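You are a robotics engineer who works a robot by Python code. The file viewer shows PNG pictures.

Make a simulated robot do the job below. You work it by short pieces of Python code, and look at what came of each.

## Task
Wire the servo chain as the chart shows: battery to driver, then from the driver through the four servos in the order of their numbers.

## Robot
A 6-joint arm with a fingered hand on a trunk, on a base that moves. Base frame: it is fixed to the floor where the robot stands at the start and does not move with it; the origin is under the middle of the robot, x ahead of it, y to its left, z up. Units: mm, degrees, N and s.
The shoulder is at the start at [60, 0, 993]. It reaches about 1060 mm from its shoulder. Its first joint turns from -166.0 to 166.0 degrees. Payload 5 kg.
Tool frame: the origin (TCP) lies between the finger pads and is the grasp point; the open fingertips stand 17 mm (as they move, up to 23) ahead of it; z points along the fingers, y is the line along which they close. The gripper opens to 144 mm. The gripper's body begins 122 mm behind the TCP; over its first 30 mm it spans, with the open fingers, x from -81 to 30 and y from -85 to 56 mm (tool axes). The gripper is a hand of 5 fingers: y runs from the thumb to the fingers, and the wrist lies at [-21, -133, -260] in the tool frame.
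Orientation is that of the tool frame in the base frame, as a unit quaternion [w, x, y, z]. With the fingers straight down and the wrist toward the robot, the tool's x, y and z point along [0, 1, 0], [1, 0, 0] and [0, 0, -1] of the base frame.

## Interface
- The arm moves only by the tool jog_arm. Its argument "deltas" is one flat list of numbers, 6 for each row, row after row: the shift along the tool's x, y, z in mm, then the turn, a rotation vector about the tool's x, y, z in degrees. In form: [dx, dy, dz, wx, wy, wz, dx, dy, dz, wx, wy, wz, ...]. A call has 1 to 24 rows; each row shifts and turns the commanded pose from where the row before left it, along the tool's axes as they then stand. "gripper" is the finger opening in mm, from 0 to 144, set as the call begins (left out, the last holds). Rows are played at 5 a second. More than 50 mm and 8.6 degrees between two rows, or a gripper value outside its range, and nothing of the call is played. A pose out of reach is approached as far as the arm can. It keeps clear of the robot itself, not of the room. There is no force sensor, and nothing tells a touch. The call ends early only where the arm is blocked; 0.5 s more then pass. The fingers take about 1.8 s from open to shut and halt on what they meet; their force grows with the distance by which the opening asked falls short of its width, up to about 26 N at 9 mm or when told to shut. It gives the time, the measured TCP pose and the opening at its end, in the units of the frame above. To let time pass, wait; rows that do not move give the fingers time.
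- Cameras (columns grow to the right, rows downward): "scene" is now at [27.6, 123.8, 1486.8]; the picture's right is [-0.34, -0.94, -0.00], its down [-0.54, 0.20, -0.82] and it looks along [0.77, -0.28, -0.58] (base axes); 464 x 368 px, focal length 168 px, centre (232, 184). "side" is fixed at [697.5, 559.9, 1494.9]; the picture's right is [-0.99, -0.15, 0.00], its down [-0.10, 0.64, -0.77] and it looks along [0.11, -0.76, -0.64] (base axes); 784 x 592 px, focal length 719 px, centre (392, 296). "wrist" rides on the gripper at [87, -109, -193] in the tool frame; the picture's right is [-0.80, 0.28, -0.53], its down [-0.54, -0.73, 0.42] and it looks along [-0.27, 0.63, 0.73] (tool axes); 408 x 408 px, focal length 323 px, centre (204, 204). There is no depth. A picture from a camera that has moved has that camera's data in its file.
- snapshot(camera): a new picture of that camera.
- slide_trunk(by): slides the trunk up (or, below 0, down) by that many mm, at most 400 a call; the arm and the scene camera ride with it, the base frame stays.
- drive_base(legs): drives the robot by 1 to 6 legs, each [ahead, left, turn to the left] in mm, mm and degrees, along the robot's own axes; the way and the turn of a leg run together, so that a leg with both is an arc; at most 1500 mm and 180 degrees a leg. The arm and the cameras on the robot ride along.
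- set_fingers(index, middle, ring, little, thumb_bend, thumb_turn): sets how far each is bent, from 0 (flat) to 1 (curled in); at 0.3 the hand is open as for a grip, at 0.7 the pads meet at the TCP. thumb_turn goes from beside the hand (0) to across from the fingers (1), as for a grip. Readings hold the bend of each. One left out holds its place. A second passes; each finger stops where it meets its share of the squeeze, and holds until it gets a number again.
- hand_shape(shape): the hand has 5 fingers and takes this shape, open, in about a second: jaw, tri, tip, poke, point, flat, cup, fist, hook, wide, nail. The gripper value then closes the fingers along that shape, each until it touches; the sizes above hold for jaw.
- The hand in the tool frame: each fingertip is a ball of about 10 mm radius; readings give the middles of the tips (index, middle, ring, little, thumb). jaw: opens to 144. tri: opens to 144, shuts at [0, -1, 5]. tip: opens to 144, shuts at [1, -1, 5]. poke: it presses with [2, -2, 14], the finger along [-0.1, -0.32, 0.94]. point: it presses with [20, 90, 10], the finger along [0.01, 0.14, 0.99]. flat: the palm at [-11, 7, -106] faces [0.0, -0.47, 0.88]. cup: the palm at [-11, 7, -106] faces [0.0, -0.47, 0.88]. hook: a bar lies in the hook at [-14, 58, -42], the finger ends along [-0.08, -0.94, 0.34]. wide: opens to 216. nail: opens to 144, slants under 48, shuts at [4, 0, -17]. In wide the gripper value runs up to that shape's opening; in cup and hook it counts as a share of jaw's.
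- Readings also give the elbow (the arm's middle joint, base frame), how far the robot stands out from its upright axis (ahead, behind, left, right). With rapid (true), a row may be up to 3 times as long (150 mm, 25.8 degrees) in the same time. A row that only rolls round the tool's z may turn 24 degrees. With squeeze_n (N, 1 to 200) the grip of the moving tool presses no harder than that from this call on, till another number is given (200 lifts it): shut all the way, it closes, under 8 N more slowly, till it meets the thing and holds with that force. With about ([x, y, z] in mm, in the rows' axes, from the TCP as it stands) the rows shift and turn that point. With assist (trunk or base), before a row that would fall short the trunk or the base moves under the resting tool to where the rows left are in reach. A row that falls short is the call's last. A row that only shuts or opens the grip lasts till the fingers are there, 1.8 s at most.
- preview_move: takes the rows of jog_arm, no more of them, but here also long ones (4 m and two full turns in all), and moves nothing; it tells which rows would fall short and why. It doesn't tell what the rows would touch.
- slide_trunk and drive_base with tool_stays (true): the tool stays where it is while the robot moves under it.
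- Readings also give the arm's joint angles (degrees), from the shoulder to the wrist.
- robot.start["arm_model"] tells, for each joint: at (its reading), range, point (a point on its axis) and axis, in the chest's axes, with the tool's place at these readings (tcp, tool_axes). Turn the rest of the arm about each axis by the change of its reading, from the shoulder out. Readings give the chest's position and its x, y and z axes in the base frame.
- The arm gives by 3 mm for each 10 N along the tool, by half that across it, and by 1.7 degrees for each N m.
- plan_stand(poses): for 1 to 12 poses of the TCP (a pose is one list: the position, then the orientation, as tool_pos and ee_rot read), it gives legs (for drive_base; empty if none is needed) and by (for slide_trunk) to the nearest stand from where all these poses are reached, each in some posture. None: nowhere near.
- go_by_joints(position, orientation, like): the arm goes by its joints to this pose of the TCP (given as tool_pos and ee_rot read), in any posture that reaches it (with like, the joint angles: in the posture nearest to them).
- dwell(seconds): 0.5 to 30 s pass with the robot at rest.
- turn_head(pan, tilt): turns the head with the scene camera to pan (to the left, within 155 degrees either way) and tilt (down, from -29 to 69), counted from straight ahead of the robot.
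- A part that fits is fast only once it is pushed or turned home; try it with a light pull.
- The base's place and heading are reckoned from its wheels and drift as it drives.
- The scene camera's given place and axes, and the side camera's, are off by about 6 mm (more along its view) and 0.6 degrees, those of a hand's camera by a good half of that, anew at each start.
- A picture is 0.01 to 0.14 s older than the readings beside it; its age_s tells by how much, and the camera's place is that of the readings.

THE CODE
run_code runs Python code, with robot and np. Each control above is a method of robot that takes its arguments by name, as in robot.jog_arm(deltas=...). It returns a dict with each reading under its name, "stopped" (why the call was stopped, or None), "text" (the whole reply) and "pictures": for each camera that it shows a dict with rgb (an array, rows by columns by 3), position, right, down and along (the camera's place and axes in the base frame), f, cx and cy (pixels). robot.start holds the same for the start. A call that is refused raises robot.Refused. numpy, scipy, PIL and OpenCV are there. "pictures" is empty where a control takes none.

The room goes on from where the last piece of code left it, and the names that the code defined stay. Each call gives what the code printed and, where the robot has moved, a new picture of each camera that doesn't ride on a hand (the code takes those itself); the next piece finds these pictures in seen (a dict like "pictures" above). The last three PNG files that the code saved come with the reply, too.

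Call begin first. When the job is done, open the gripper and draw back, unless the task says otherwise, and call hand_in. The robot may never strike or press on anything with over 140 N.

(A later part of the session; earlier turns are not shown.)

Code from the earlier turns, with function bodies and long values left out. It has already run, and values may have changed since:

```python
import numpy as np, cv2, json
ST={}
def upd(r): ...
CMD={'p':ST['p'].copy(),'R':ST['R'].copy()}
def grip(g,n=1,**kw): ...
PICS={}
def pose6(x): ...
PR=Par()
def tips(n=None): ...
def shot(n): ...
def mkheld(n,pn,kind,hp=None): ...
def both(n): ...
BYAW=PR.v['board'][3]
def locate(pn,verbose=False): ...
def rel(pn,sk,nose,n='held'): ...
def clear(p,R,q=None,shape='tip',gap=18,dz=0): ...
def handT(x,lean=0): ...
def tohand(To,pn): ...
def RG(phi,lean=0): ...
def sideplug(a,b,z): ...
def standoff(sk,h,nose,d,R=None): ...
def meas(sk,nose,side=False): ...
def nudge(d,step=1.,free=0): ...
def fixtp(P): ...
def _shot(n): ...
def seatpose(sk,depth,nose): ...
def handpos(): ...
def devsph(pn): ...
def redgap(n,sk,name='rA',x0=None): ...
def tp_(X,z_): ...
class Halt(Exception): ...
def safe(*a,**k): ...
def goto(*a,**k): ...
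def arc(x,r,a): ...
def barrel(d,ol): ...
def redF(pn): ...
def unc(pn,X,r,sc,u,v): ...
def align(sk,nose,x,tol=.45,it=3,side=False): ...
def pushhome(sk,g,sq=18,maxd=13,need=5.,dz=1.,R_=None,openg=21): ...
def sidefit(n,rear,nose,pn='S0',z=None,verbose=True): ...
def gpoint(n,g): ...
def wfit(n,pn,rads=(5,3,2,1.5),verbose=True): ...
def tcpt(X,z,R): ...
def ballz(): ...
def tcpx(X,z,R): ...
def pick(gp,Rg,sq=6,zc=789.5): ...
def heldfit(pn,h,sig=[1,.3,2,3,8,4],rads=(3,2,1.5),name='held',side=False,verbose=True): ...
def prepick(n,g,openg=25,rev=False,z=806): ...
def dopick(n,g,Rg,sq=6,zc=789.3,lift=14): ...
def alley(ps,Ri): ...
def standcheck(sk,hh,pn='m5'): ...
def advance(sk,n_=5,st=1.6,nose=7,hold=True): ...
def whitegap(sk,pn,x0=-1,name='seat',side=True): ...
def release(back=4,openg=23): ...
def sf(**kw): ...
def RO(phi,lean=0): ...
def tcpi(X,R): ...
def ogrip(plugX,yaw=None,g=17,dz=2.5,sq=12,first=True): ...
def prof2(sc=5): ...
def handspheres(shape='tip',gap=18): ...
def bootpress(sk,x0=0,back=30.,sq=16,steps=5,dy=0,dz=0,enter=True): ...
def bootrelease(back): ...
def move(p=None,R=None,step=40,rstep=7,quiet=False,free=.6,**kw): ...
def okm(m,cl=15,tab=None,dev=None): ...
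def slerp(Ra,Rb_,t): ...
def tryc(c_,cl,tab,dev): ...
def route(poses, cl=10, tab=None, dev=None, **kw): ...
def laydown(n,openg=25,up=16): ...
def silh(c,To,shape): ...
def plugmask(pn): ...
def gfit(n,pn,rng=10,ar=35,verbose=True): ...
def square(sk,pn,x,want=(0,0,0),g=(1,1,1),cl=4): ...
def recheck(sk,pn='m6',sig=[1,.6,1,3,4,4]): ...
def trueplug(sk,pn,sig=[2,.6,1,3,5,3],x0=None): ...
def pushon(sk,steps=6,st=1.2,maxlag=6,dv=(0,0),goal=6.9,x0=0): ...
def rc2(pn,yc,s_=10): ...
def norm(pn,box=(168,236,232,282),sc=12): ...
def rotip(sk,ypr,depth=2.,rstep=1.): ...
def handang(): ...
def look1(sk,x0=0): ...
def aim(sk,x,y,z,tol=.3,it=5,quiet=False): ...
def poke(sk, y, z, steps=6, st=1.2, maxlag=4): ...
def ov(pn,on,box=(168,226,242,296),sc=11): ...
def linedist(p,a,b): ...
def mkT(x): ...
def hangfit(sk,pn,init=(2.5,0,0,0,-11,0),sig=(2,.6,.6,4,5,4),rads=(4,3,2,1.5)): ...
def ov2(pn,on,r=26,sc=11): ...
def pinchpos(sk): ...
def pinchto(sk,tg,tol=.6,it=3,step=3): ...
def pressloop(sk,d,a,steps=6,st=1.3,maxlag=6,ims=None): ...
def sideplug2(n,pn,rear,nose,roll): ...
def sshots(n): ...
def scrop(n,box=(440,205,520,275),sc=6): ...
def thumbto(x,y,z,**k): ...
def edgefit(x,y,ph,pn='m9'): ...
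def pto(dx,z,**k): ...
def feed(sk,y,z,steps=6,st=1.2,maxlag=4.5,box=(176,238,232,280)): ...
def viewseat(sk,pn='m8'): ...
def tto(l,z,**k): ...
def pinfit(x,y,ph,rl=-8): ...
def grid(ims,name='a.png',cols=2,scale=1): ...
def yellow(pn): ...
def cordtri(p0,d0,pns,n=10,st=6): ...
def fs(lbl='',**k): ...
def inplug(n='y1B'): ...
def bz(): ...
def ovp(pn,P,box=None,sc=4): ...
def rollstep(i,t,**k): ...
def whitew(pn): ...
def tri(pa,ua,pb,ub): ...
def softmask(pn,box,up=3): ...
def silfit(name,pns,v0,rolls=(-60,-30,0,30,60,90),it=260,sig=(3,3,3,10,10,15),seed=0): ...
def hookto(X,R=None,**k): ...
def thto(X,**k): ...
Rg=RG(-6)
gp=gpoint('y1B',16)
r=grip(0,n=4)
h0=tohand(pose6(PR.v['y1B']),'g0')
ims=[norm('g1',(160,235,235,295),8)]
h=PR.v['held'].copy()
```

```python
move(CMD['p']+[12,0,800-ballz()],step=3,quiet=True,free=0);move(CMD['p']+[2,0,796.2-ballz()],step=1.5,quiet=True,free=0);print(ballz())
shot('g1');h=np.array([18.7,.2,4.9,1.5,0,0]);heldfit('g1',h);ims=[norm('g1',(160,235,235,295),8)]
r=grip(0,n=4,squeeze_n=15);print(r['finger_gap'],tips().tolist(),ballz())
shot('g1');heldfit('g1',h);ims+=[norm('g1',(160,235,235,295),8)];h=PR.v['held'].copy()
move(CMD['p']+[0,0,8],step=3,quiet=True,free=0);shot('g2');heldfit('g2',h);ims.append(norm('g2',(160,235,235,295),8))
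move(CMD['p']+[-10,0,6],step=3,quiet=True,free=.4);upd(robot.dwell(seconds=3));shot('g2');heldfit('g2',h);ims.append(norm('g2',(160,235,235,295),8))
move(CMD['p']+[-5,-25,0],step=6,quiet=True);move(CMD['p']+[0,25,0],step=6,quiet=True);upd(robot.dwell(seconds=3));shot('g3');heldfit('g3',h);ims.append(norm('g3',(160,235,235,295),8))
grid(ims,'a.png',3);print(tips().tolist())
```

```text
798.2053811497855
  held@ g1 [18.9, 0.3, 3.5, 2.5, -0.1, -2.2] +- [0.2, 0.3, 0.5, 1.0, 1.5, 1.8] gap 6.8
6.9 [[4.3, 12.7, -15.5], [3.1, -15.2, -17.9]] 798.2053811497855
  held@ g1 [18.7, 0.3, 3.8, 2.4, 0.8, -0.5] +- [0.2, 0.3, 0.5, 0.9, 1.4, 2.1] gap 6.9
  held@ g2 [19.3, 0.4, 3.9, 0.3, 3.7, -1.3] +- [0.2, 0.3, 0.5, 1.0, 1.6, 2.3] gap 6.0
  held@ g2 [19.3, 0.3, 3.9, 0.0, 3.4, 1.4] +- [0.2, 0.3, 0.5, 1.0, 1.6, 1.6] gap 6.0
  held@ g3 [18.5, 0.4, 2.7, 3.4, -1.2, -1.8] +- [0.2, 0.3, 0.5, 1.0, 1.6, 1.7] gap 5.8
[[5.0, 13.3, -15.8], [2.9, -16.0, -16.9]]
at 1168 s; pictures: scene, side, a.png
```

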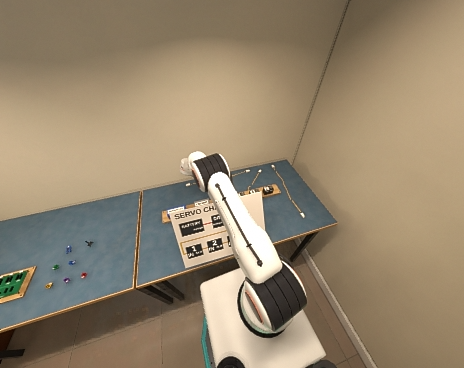

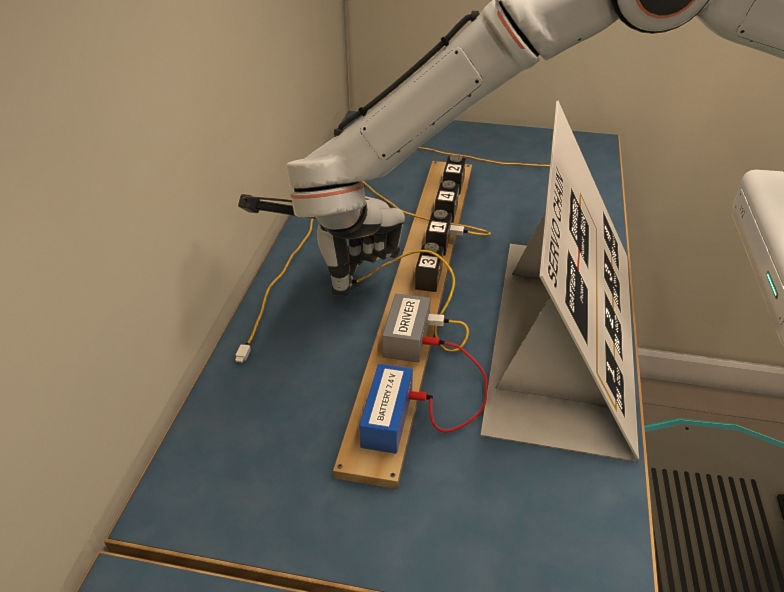

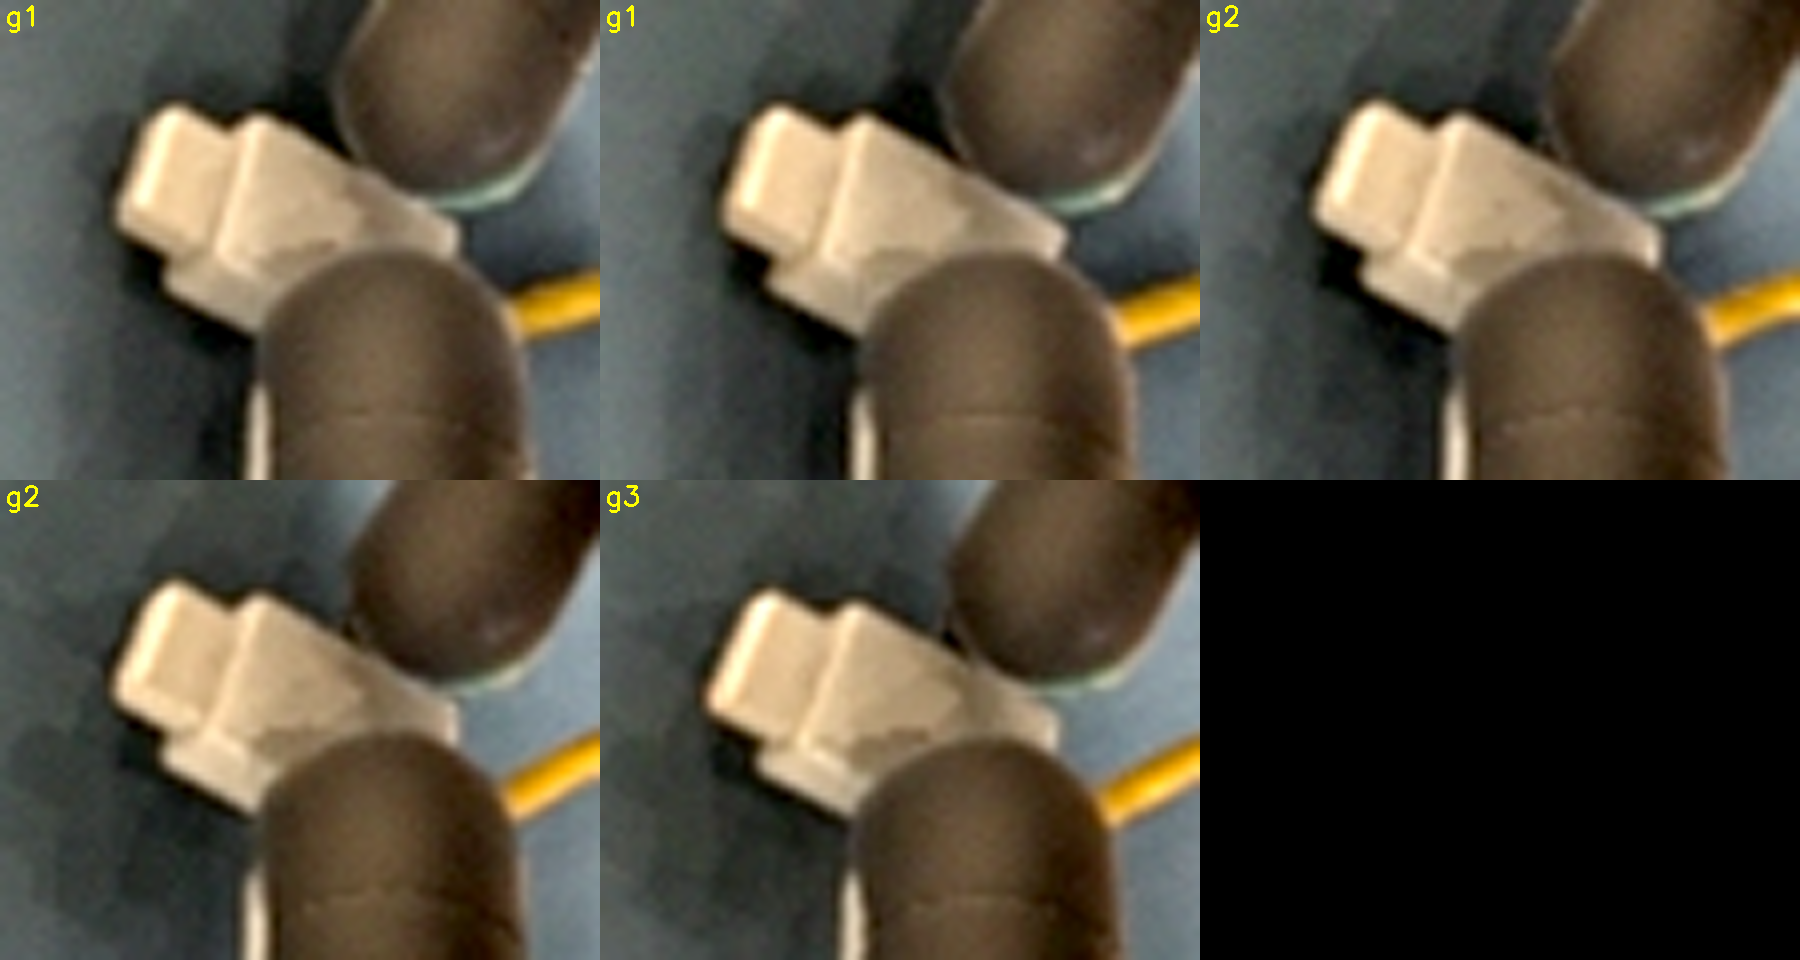

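```python
move(CMD['p']+[14,0,801-ballz()],step=3,quiet=True,free=0);move(CMD['p']+[1,0,797.8-ballz()],step=1.5,quiet=True,free=0);print(ballz())
grip(17,n=2)
def setz(z,tol=.35,it=5):
    for i in range(it):
        e=z-ballz()
        if abs(e)<tol: break
        move(CMD['p']+[0,0,e*.8],step=1.5,quiet=True,free=0)
    print('ballz',round(ballz(),2),'cmd-meas',np.round(CMD['p']-ST['p'],1))
setz(795.6)
both('q');gfit('y1B','q',rng=6,ar=10);h=tohand(pose6(PR.v['y1B']),'q');print(np.round(h,1));ims=[ov2('q',['y1B'],30,9)]
grid(ims,'a.png',3);print(tips().tolist())
```

```text
798.6053811497856
ballz 795.7 cmd-meas [1.  1.1 0. ]
  search [ 922.8 -297.6  784.4   -4.4    0.    -0. ] 767.0
  y1B @ q [ 923.6 -297.4  784.4   -3.     0.    -0. ]
[19.7  0.6  6.3  2.9  0.1  0.1]
[[3.3, 19.5, -14.3], [2.8, -19.7, -17.7]]
at 1175 s; pictures: scene, side, a.png
```

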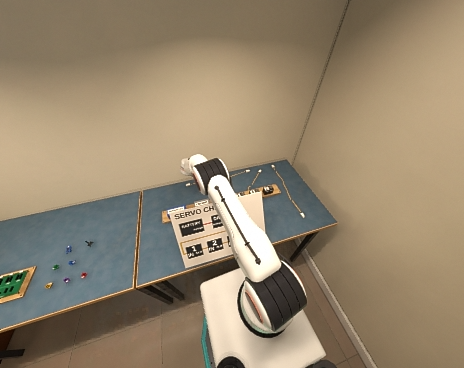

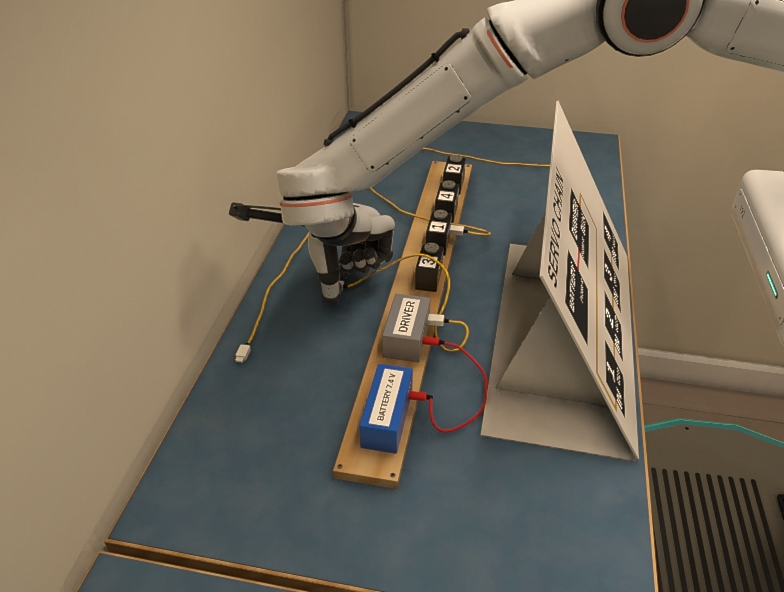

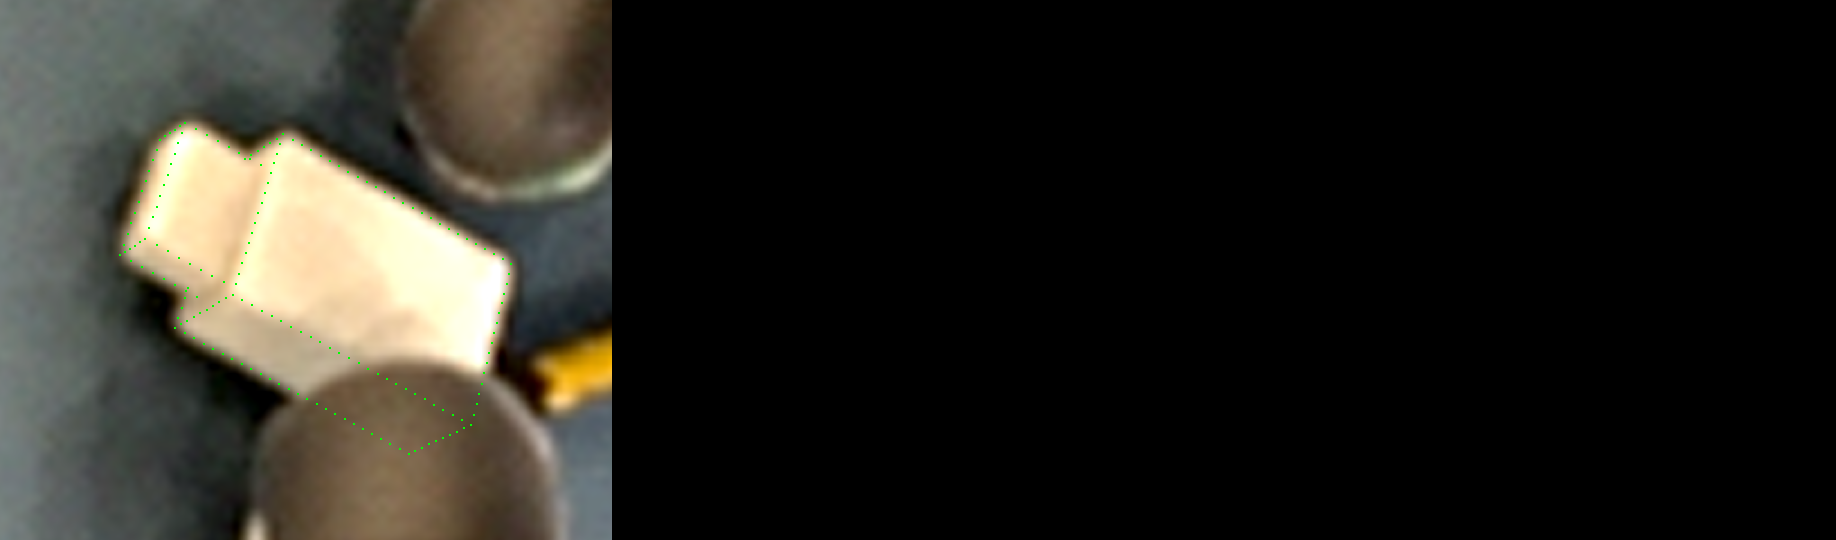

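```python
setz(796.5)
r=grip(0,n=1,squeeze_n=6);r=grip(0,n=3);r=grip(0,n=4,squeeze_n=15);print('ball',ballz(),'gap',r['finger_gap'],tips().tolist())
shot('g0');wfit('y1B','g0',(3,2,1.5));h0=tohand(pose6(PR.v['y1B']),'g0');print('in hand',np.round(h0,1));ims=[norm('g0',(160,235,235,295),8)]
move(CMD['p']+[0,0,10],step=3,quiet=True,free=0);both('g1');heldfit('g1',h0);ims.append(norm('g1',(160,235,235,295),8))
move(CMD['p']+[-12,-10,10],step=4,quiet=True);upd(robot.dwell(seconds=3));both('g2');heldfit('g2',h0);ims.append(norm('g2',(160,235,235,295),8))
grid(ims,'a.png',3);print(tips().tolist())
```

```text
ballz 796.71 cmd-meas [ 0.1 -0.3  0.4]
ball 796.7053811497855 gap 6.6 [[4.3, 13.7, -14.6], [4.0, -15.6, -17.9]]
  y1B @ g0 [ 923.4 -295.2  784.4   -2.8    0.    -0. ]
in hand [19.2  1.6  5.1  3.2  0.1  0. ]
  held@ g1 [19.3, 1.6, 4.7, 2.6, 3.9, 1.0] +- [0.2, 0.3, 0.5, 0.9, 1.5, 1.9] gap 6.2
  held@ g2 [19.4, 1.6, 4.7, 1.9, 4.4, 1.3] +- [0.2, 0.3, 0.5, 1.1, 1.7, 1.5] gap 6.2
[[4.3, 13.7, -14.6], [4.0, -15.6, -17.9]]
at 1184 s; pictures: scene, side, a.png
```

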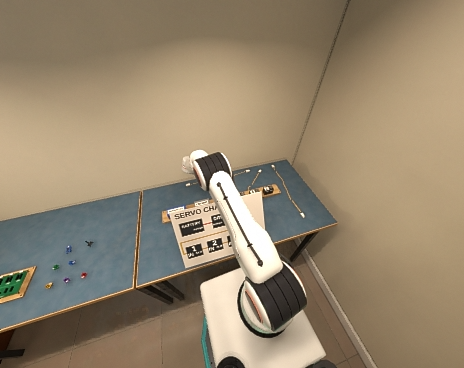

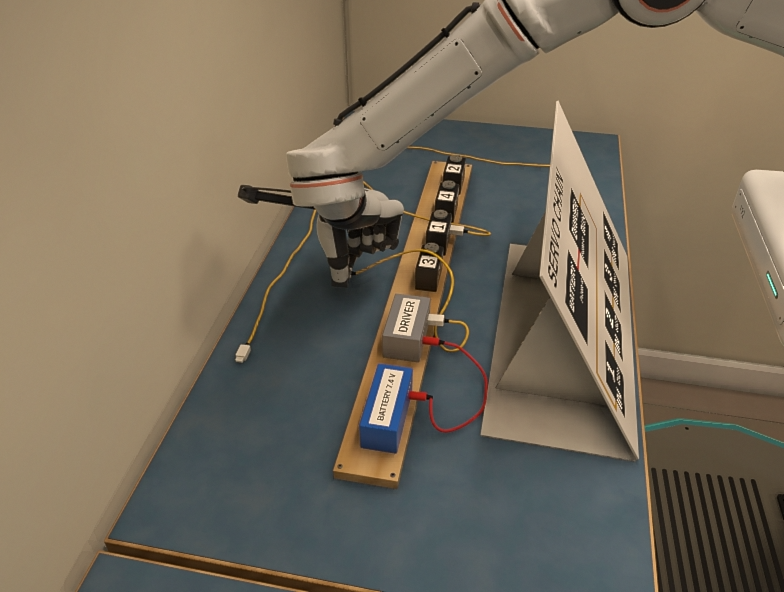

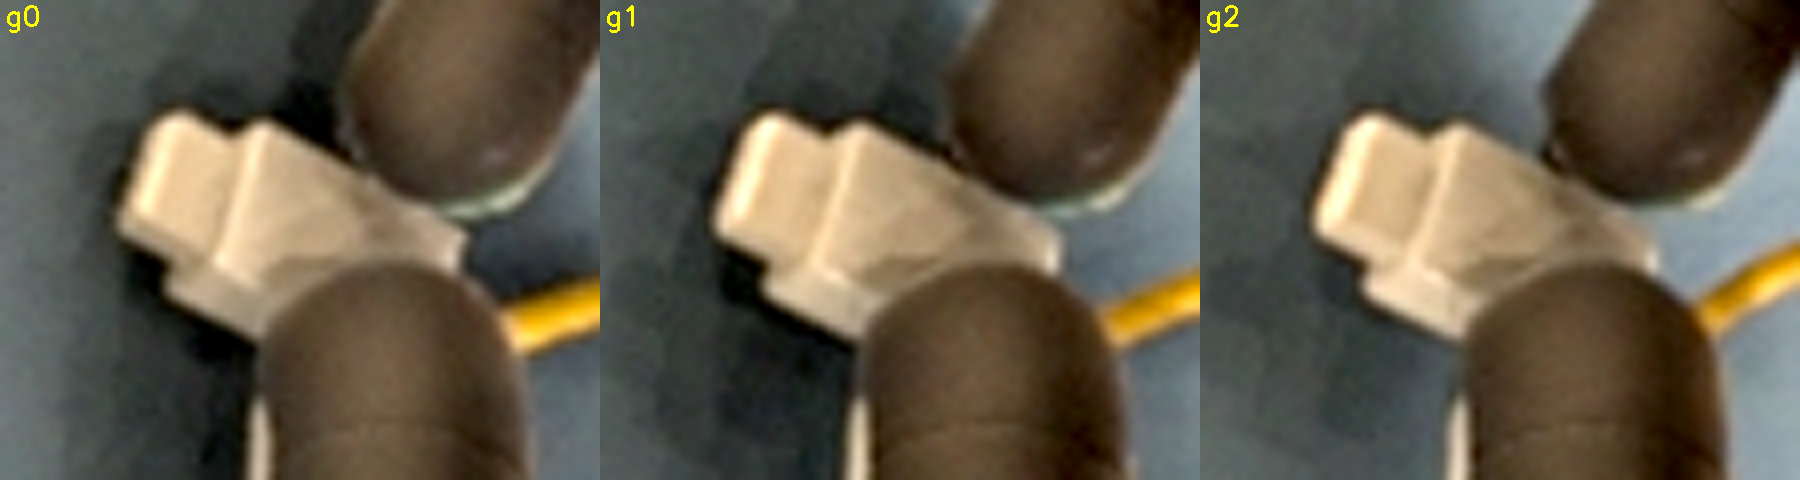

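```python
H0=np.array([19.3,1.6,5.0,3.0,1.,0.]);PR.v['held'][:]=H0;hh=H0.copy();PICS['ref']=PICS['g0'];sk='s1in'
Ri=RG(BYAW-hh[3]);ps=standoff(sk,hh,7,14,Ri);A=alley(ps,Ri);print(ps,[clear(p,R,None,'nail',7) for p,R in A])
R=RG(BYAW-hh[3],6)
safe([(tcpx([865,-325],865,R),R),(tcpx([800,-370],893,R),R)],cl=8,step=10,rstep=3)
both('q');ims=[scrop('Sq',(340,170,520,370),4.5)]
safe([A[0]],cl=6,step=10,rstep=3);both('q');ims+=[scrop('Sq',(340,170,520,370),4.5),norm('q',(160,235,235,295),8)]
grid(ims,'a.png',3)
```

```text
[ 706.2 -396.   812.4] [{'chart': 47, 'dev': 62, 'table': 123, 'wall': 159, 'rwall': 425}, {'chart': 36, 'dev': 29, 'table': 74, 'wall': 193, 'rwall': 425}, {'chart': 27, 'dev': 22, 'table': 39, 'wall': 212, 'rwall': 425}]
at [ 794.1 -370.7  875.4] err [-0.5 -0.3 -0.7] [-0.1  0.3 -0.2] gap 5.9 J [-3.2, 45.2, 0.0, 89.4, -61.4, 76.6, 99.6]
at [ 717.9 -396.   898.2] err [-0.3  0.   0.8] [ 0.3  0.2 -0.1] gap 3.5 J [-0.4, 36.7, 0.0, 101.1, -61.0, 76.7, 95.4]
at 1190 s; pictures: scene, side, a.png
```

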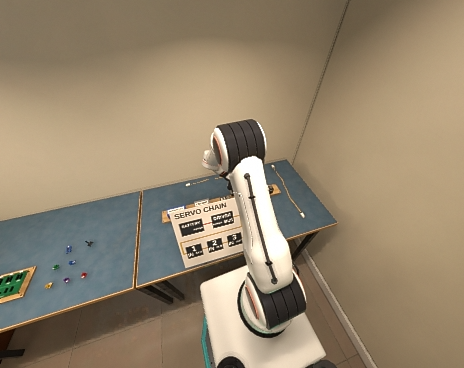

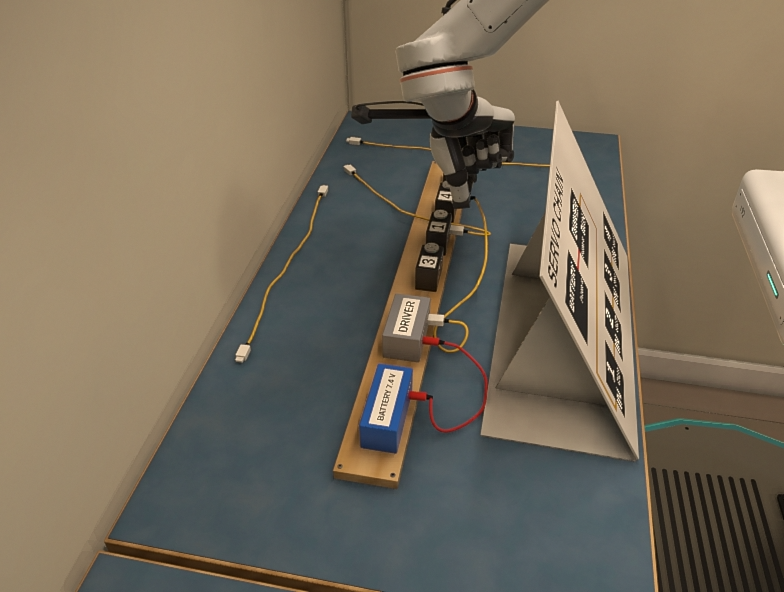

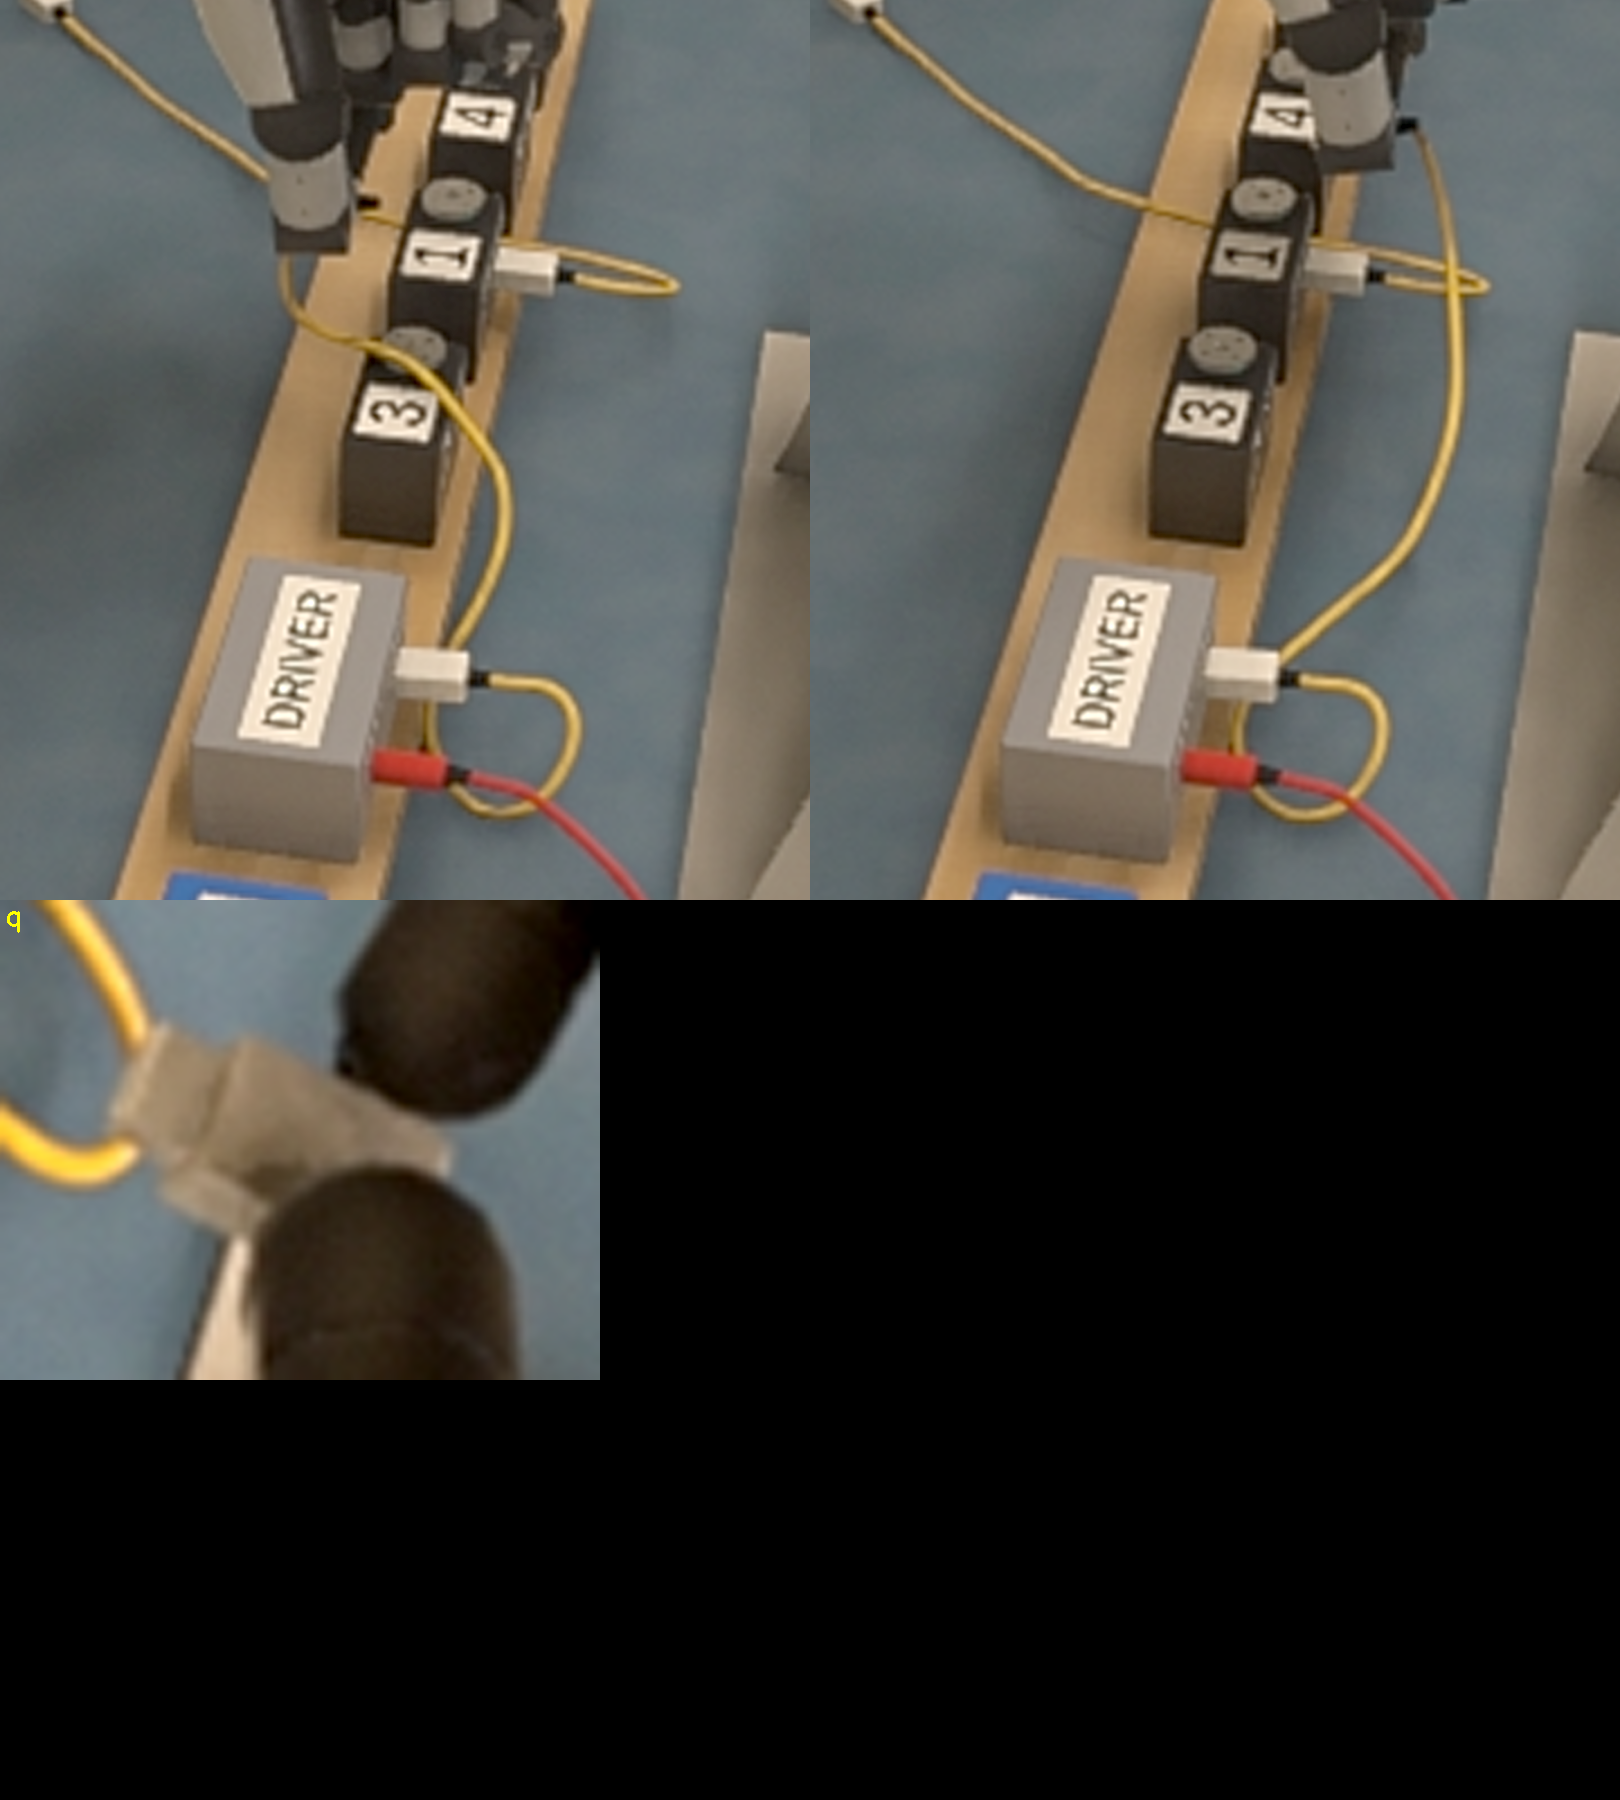

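```python
print(tips().tolist())
safe(A[1:],cl=6,step=8,rstep=3);both('m5');locate('m5');devsph('m5');print(tips().tolist())
im=heldfit('m5',H0,sig=[1,.6,1,3,4,1.5]);rel('m5',sk,7)
grid([norm('ref',(160,235,235,295),8),norm('m5',(160,235,235,295),8),im,norm('m5',(110,180,270,320),4),scrop('Sm5',(400,190,520,300),6)],'a.png',3)
```

```text
[[4.3, 12.0, -15.1], [3.3, -16.8, -16.9]]
at [ 707.1 -395.3  812.7] err [0.9 0.7 0.3] [-0.1  0.  -0. ] gap 3.6 J [-1.3, 40.3, 0.0, 112.3, -68.8, 55.6, 127.3]
[[4.3, 12.0, -15.1], [3.3, -16.8, -16.9]]
  held@ m5 [19.8, 2.2, 3.7, 1.4, 6.6, 0.4] +- [0.3, 0.4, 0.7, 1.0, 1.4, 1.2] gap 3.6
m5 tip rel socket (in,left,up) [-12.79, 1.79, -1.67] yaw,pitch,roll [-1.6, 6.7, 0.4]
at 1194 s; pictures: scene, side, a.png
```

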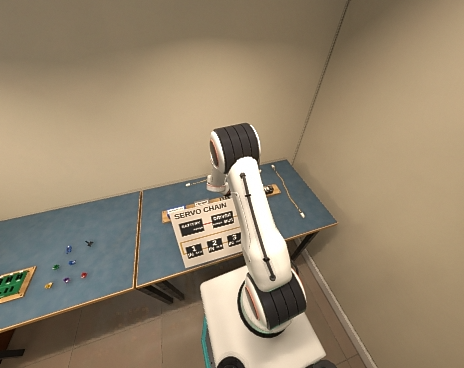

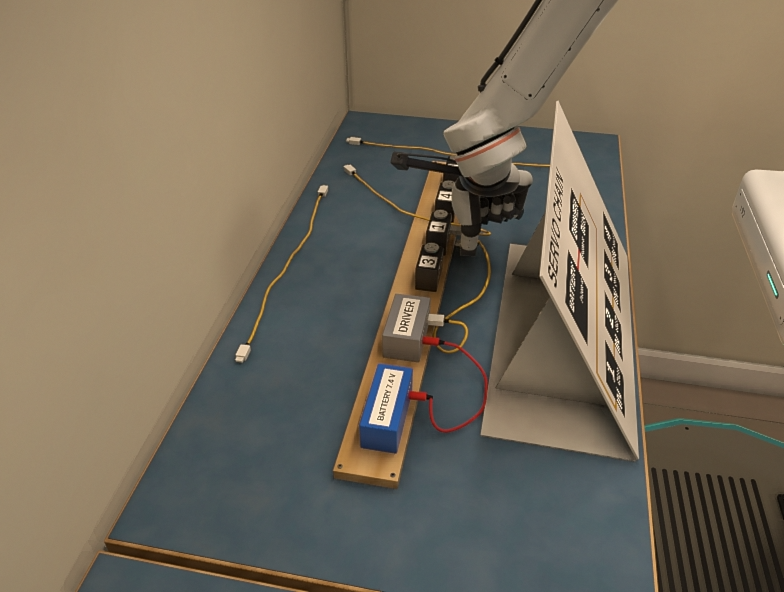

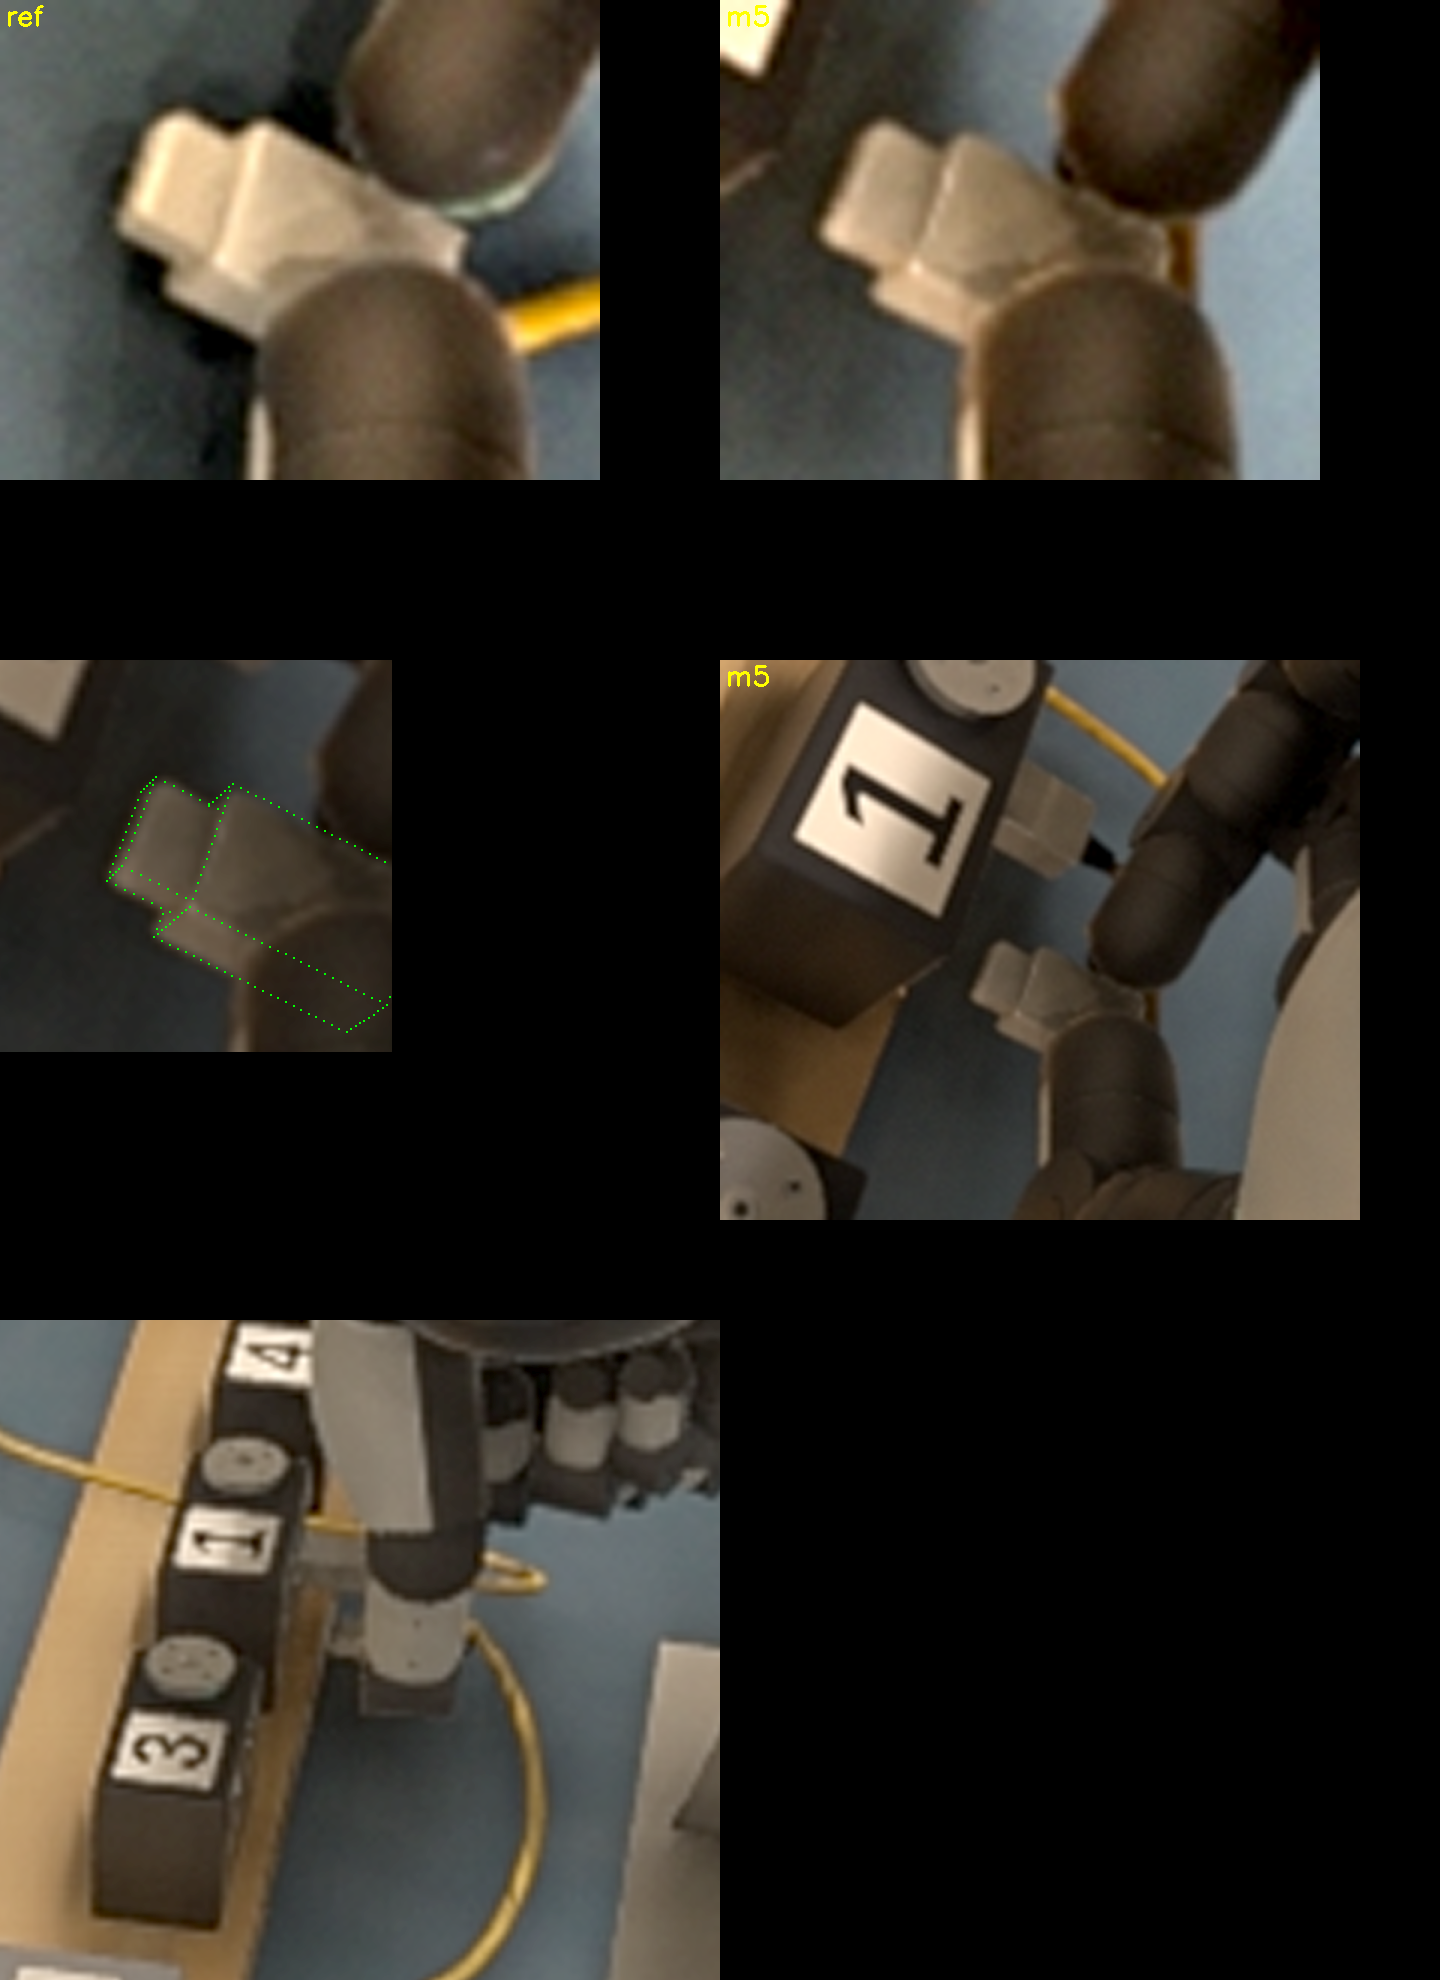

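```python
PR.v['held'][:]=[19.8,2.4,4.0,1.9,4.3,0];H1=PR.v['held'].copy()
square(sk,'m5',-8,want=(0,1.5,0),g=(1,1,0))
aim(sk,-4,0,.3,tol=.5)
both('m6');locate('m6');devsph('m6');im=heldfit('m6',H1,sig=[1,.3,1,3,4,1.5],name='h2');rel('m6',sk,7);print(tips().tolist())
o=mkheld('held','m6','white')
grid([norm('m5',(160,235,235,295),8),norm('m6',(160,235,235,295),8),ov('m6',[o[1]],(160,235,235,295),8),norm('m6',(130,190,250,300),5),scrop('Sm6',(430,210,500,270),9)],'a.png',3)
```

```text
square {'chart': 17, 'dev': 19, 'table': 39, 'wall': 219, 'rwall': 423}
aim [-3.6  0.3  0.6] tries 2 lag [-0.3  0.8  0.1]
  held@ m6 [20.1, 2.4, 3.9, 2.4, 5.3, 0.7] +- [0.2, 0.3, 0.5, 1.3, 1.8, 1.0] gap 3.6
m6 tip rel socket (in,left,up) [-3.61, 0.34, 0.57] yaw,pitch,roll [0.0, 1.3, 0.2]
[[4.3, 12.0, -15.1], [3.3, -16.8, -16.9]]
at 1196 s; pictures: scene, side, a.png
```

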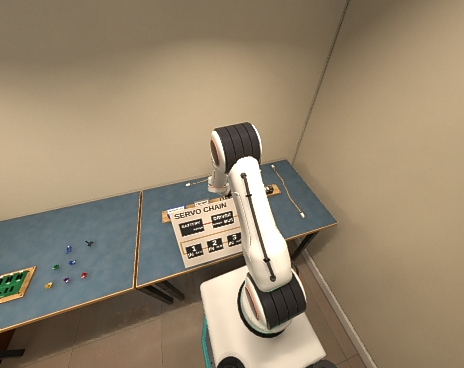

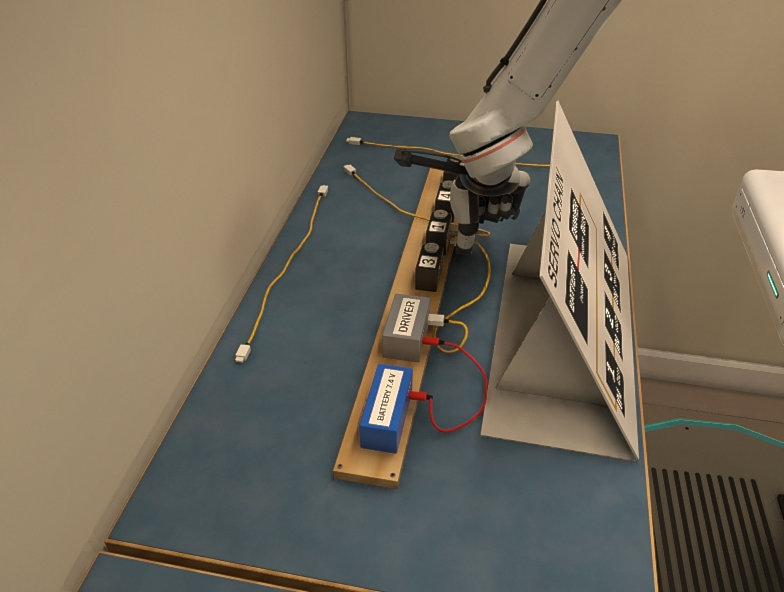

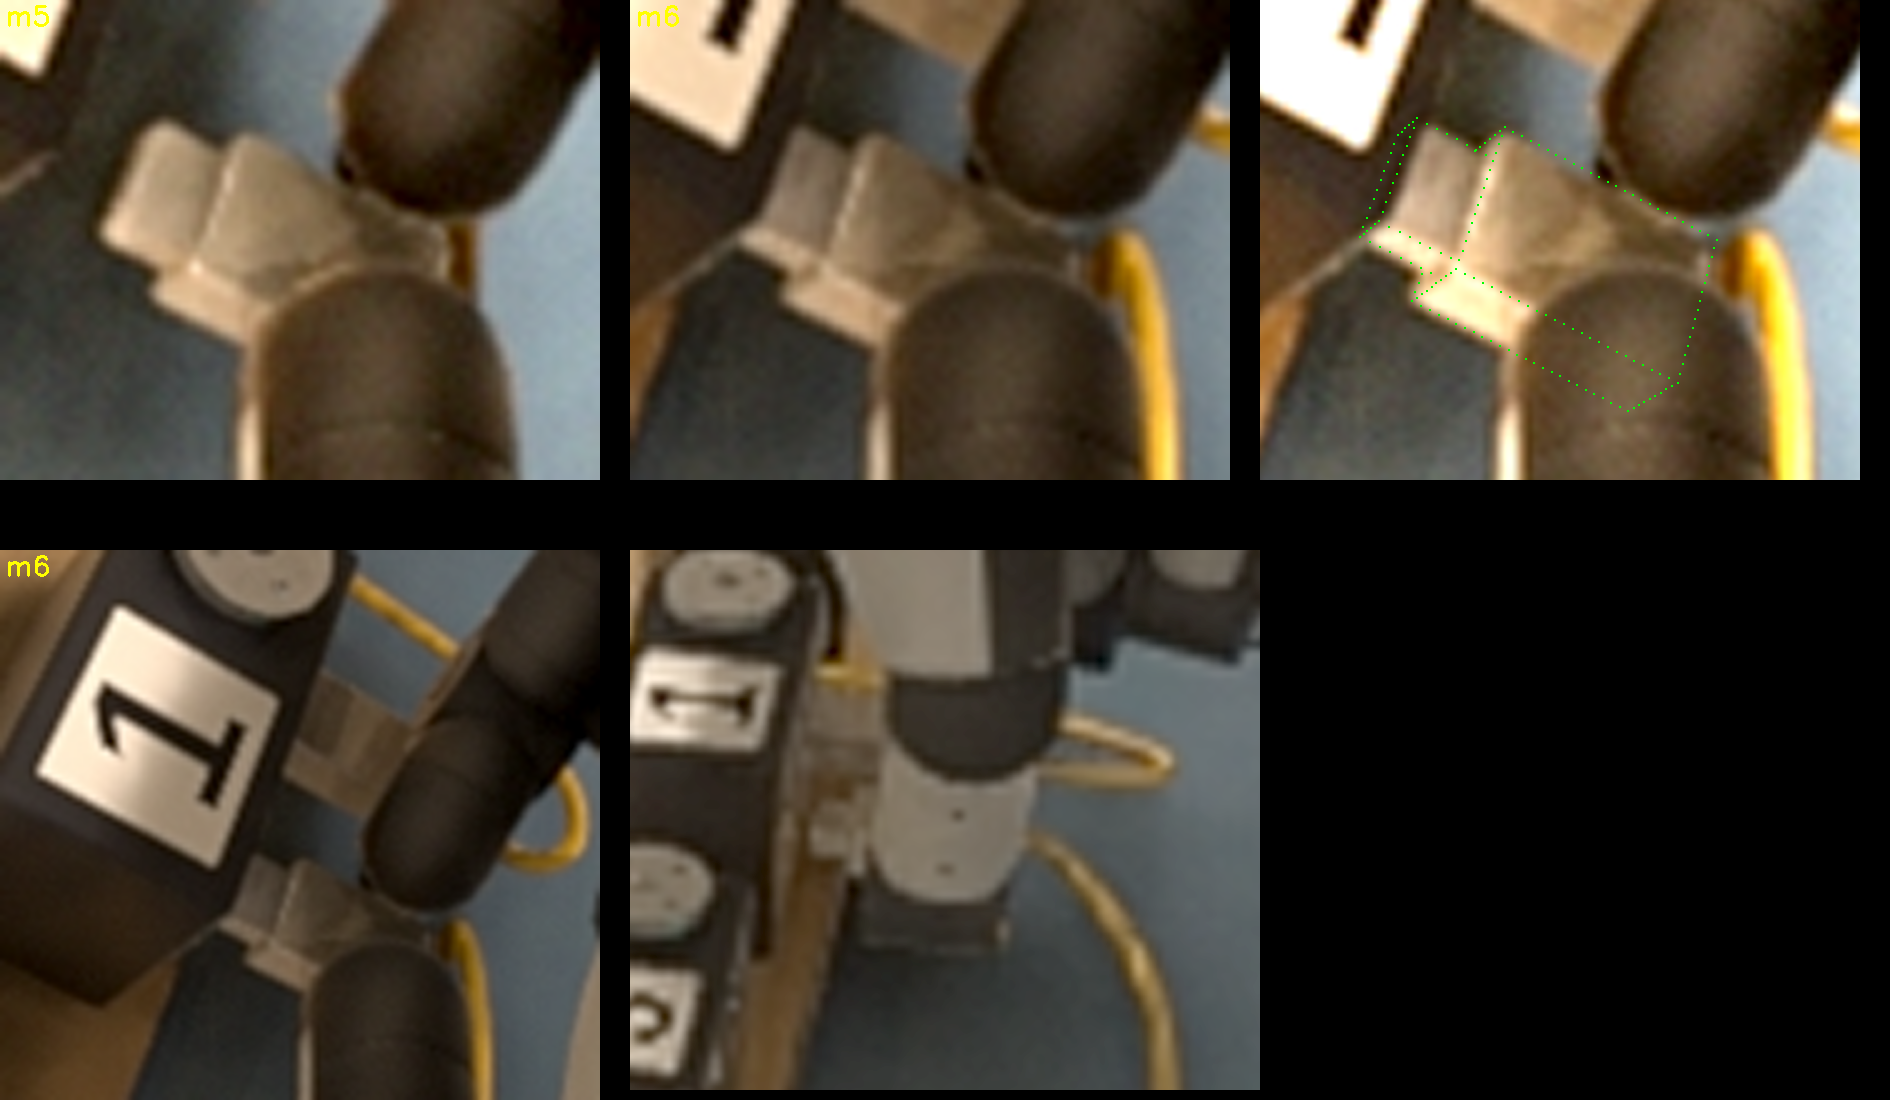

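```python
aim(sk,-1.5,0,.3)
ims=feed(sk,0,.3,5,box=(165,235,230,290));grid(ims,'a.png',3);print(tips().tolist())
```

```text
aim [-1.   0.   0.3] tries 4 lag [-0.2 -0.9  1.1]
k182 hand [-0.8  0.  -0.2] lag [-0.6 -0.6 -0. ] gap 3.4
k183 hand [ 1.1 -0.5  0.5] lag [ 0.2 -0.3  1.4] gap 3.4
k184 hand [1.3 0.1 0.1] lag [-1.4 -1.3  1.4] gap 3.4
k185 hand [ 1.5  0.2 -0.2] lag [-2.5 -1.2  1.2] gap 3.4
k186 hand [ 2.3  0.1 -0.2] lag [-1.4  0.5 -0.3] gap 3.6
[[4.3, 12.0, -15.1], [1.5, -16.4, -17.4]]
at 1202 s; pictures: scene, side, a.png
```

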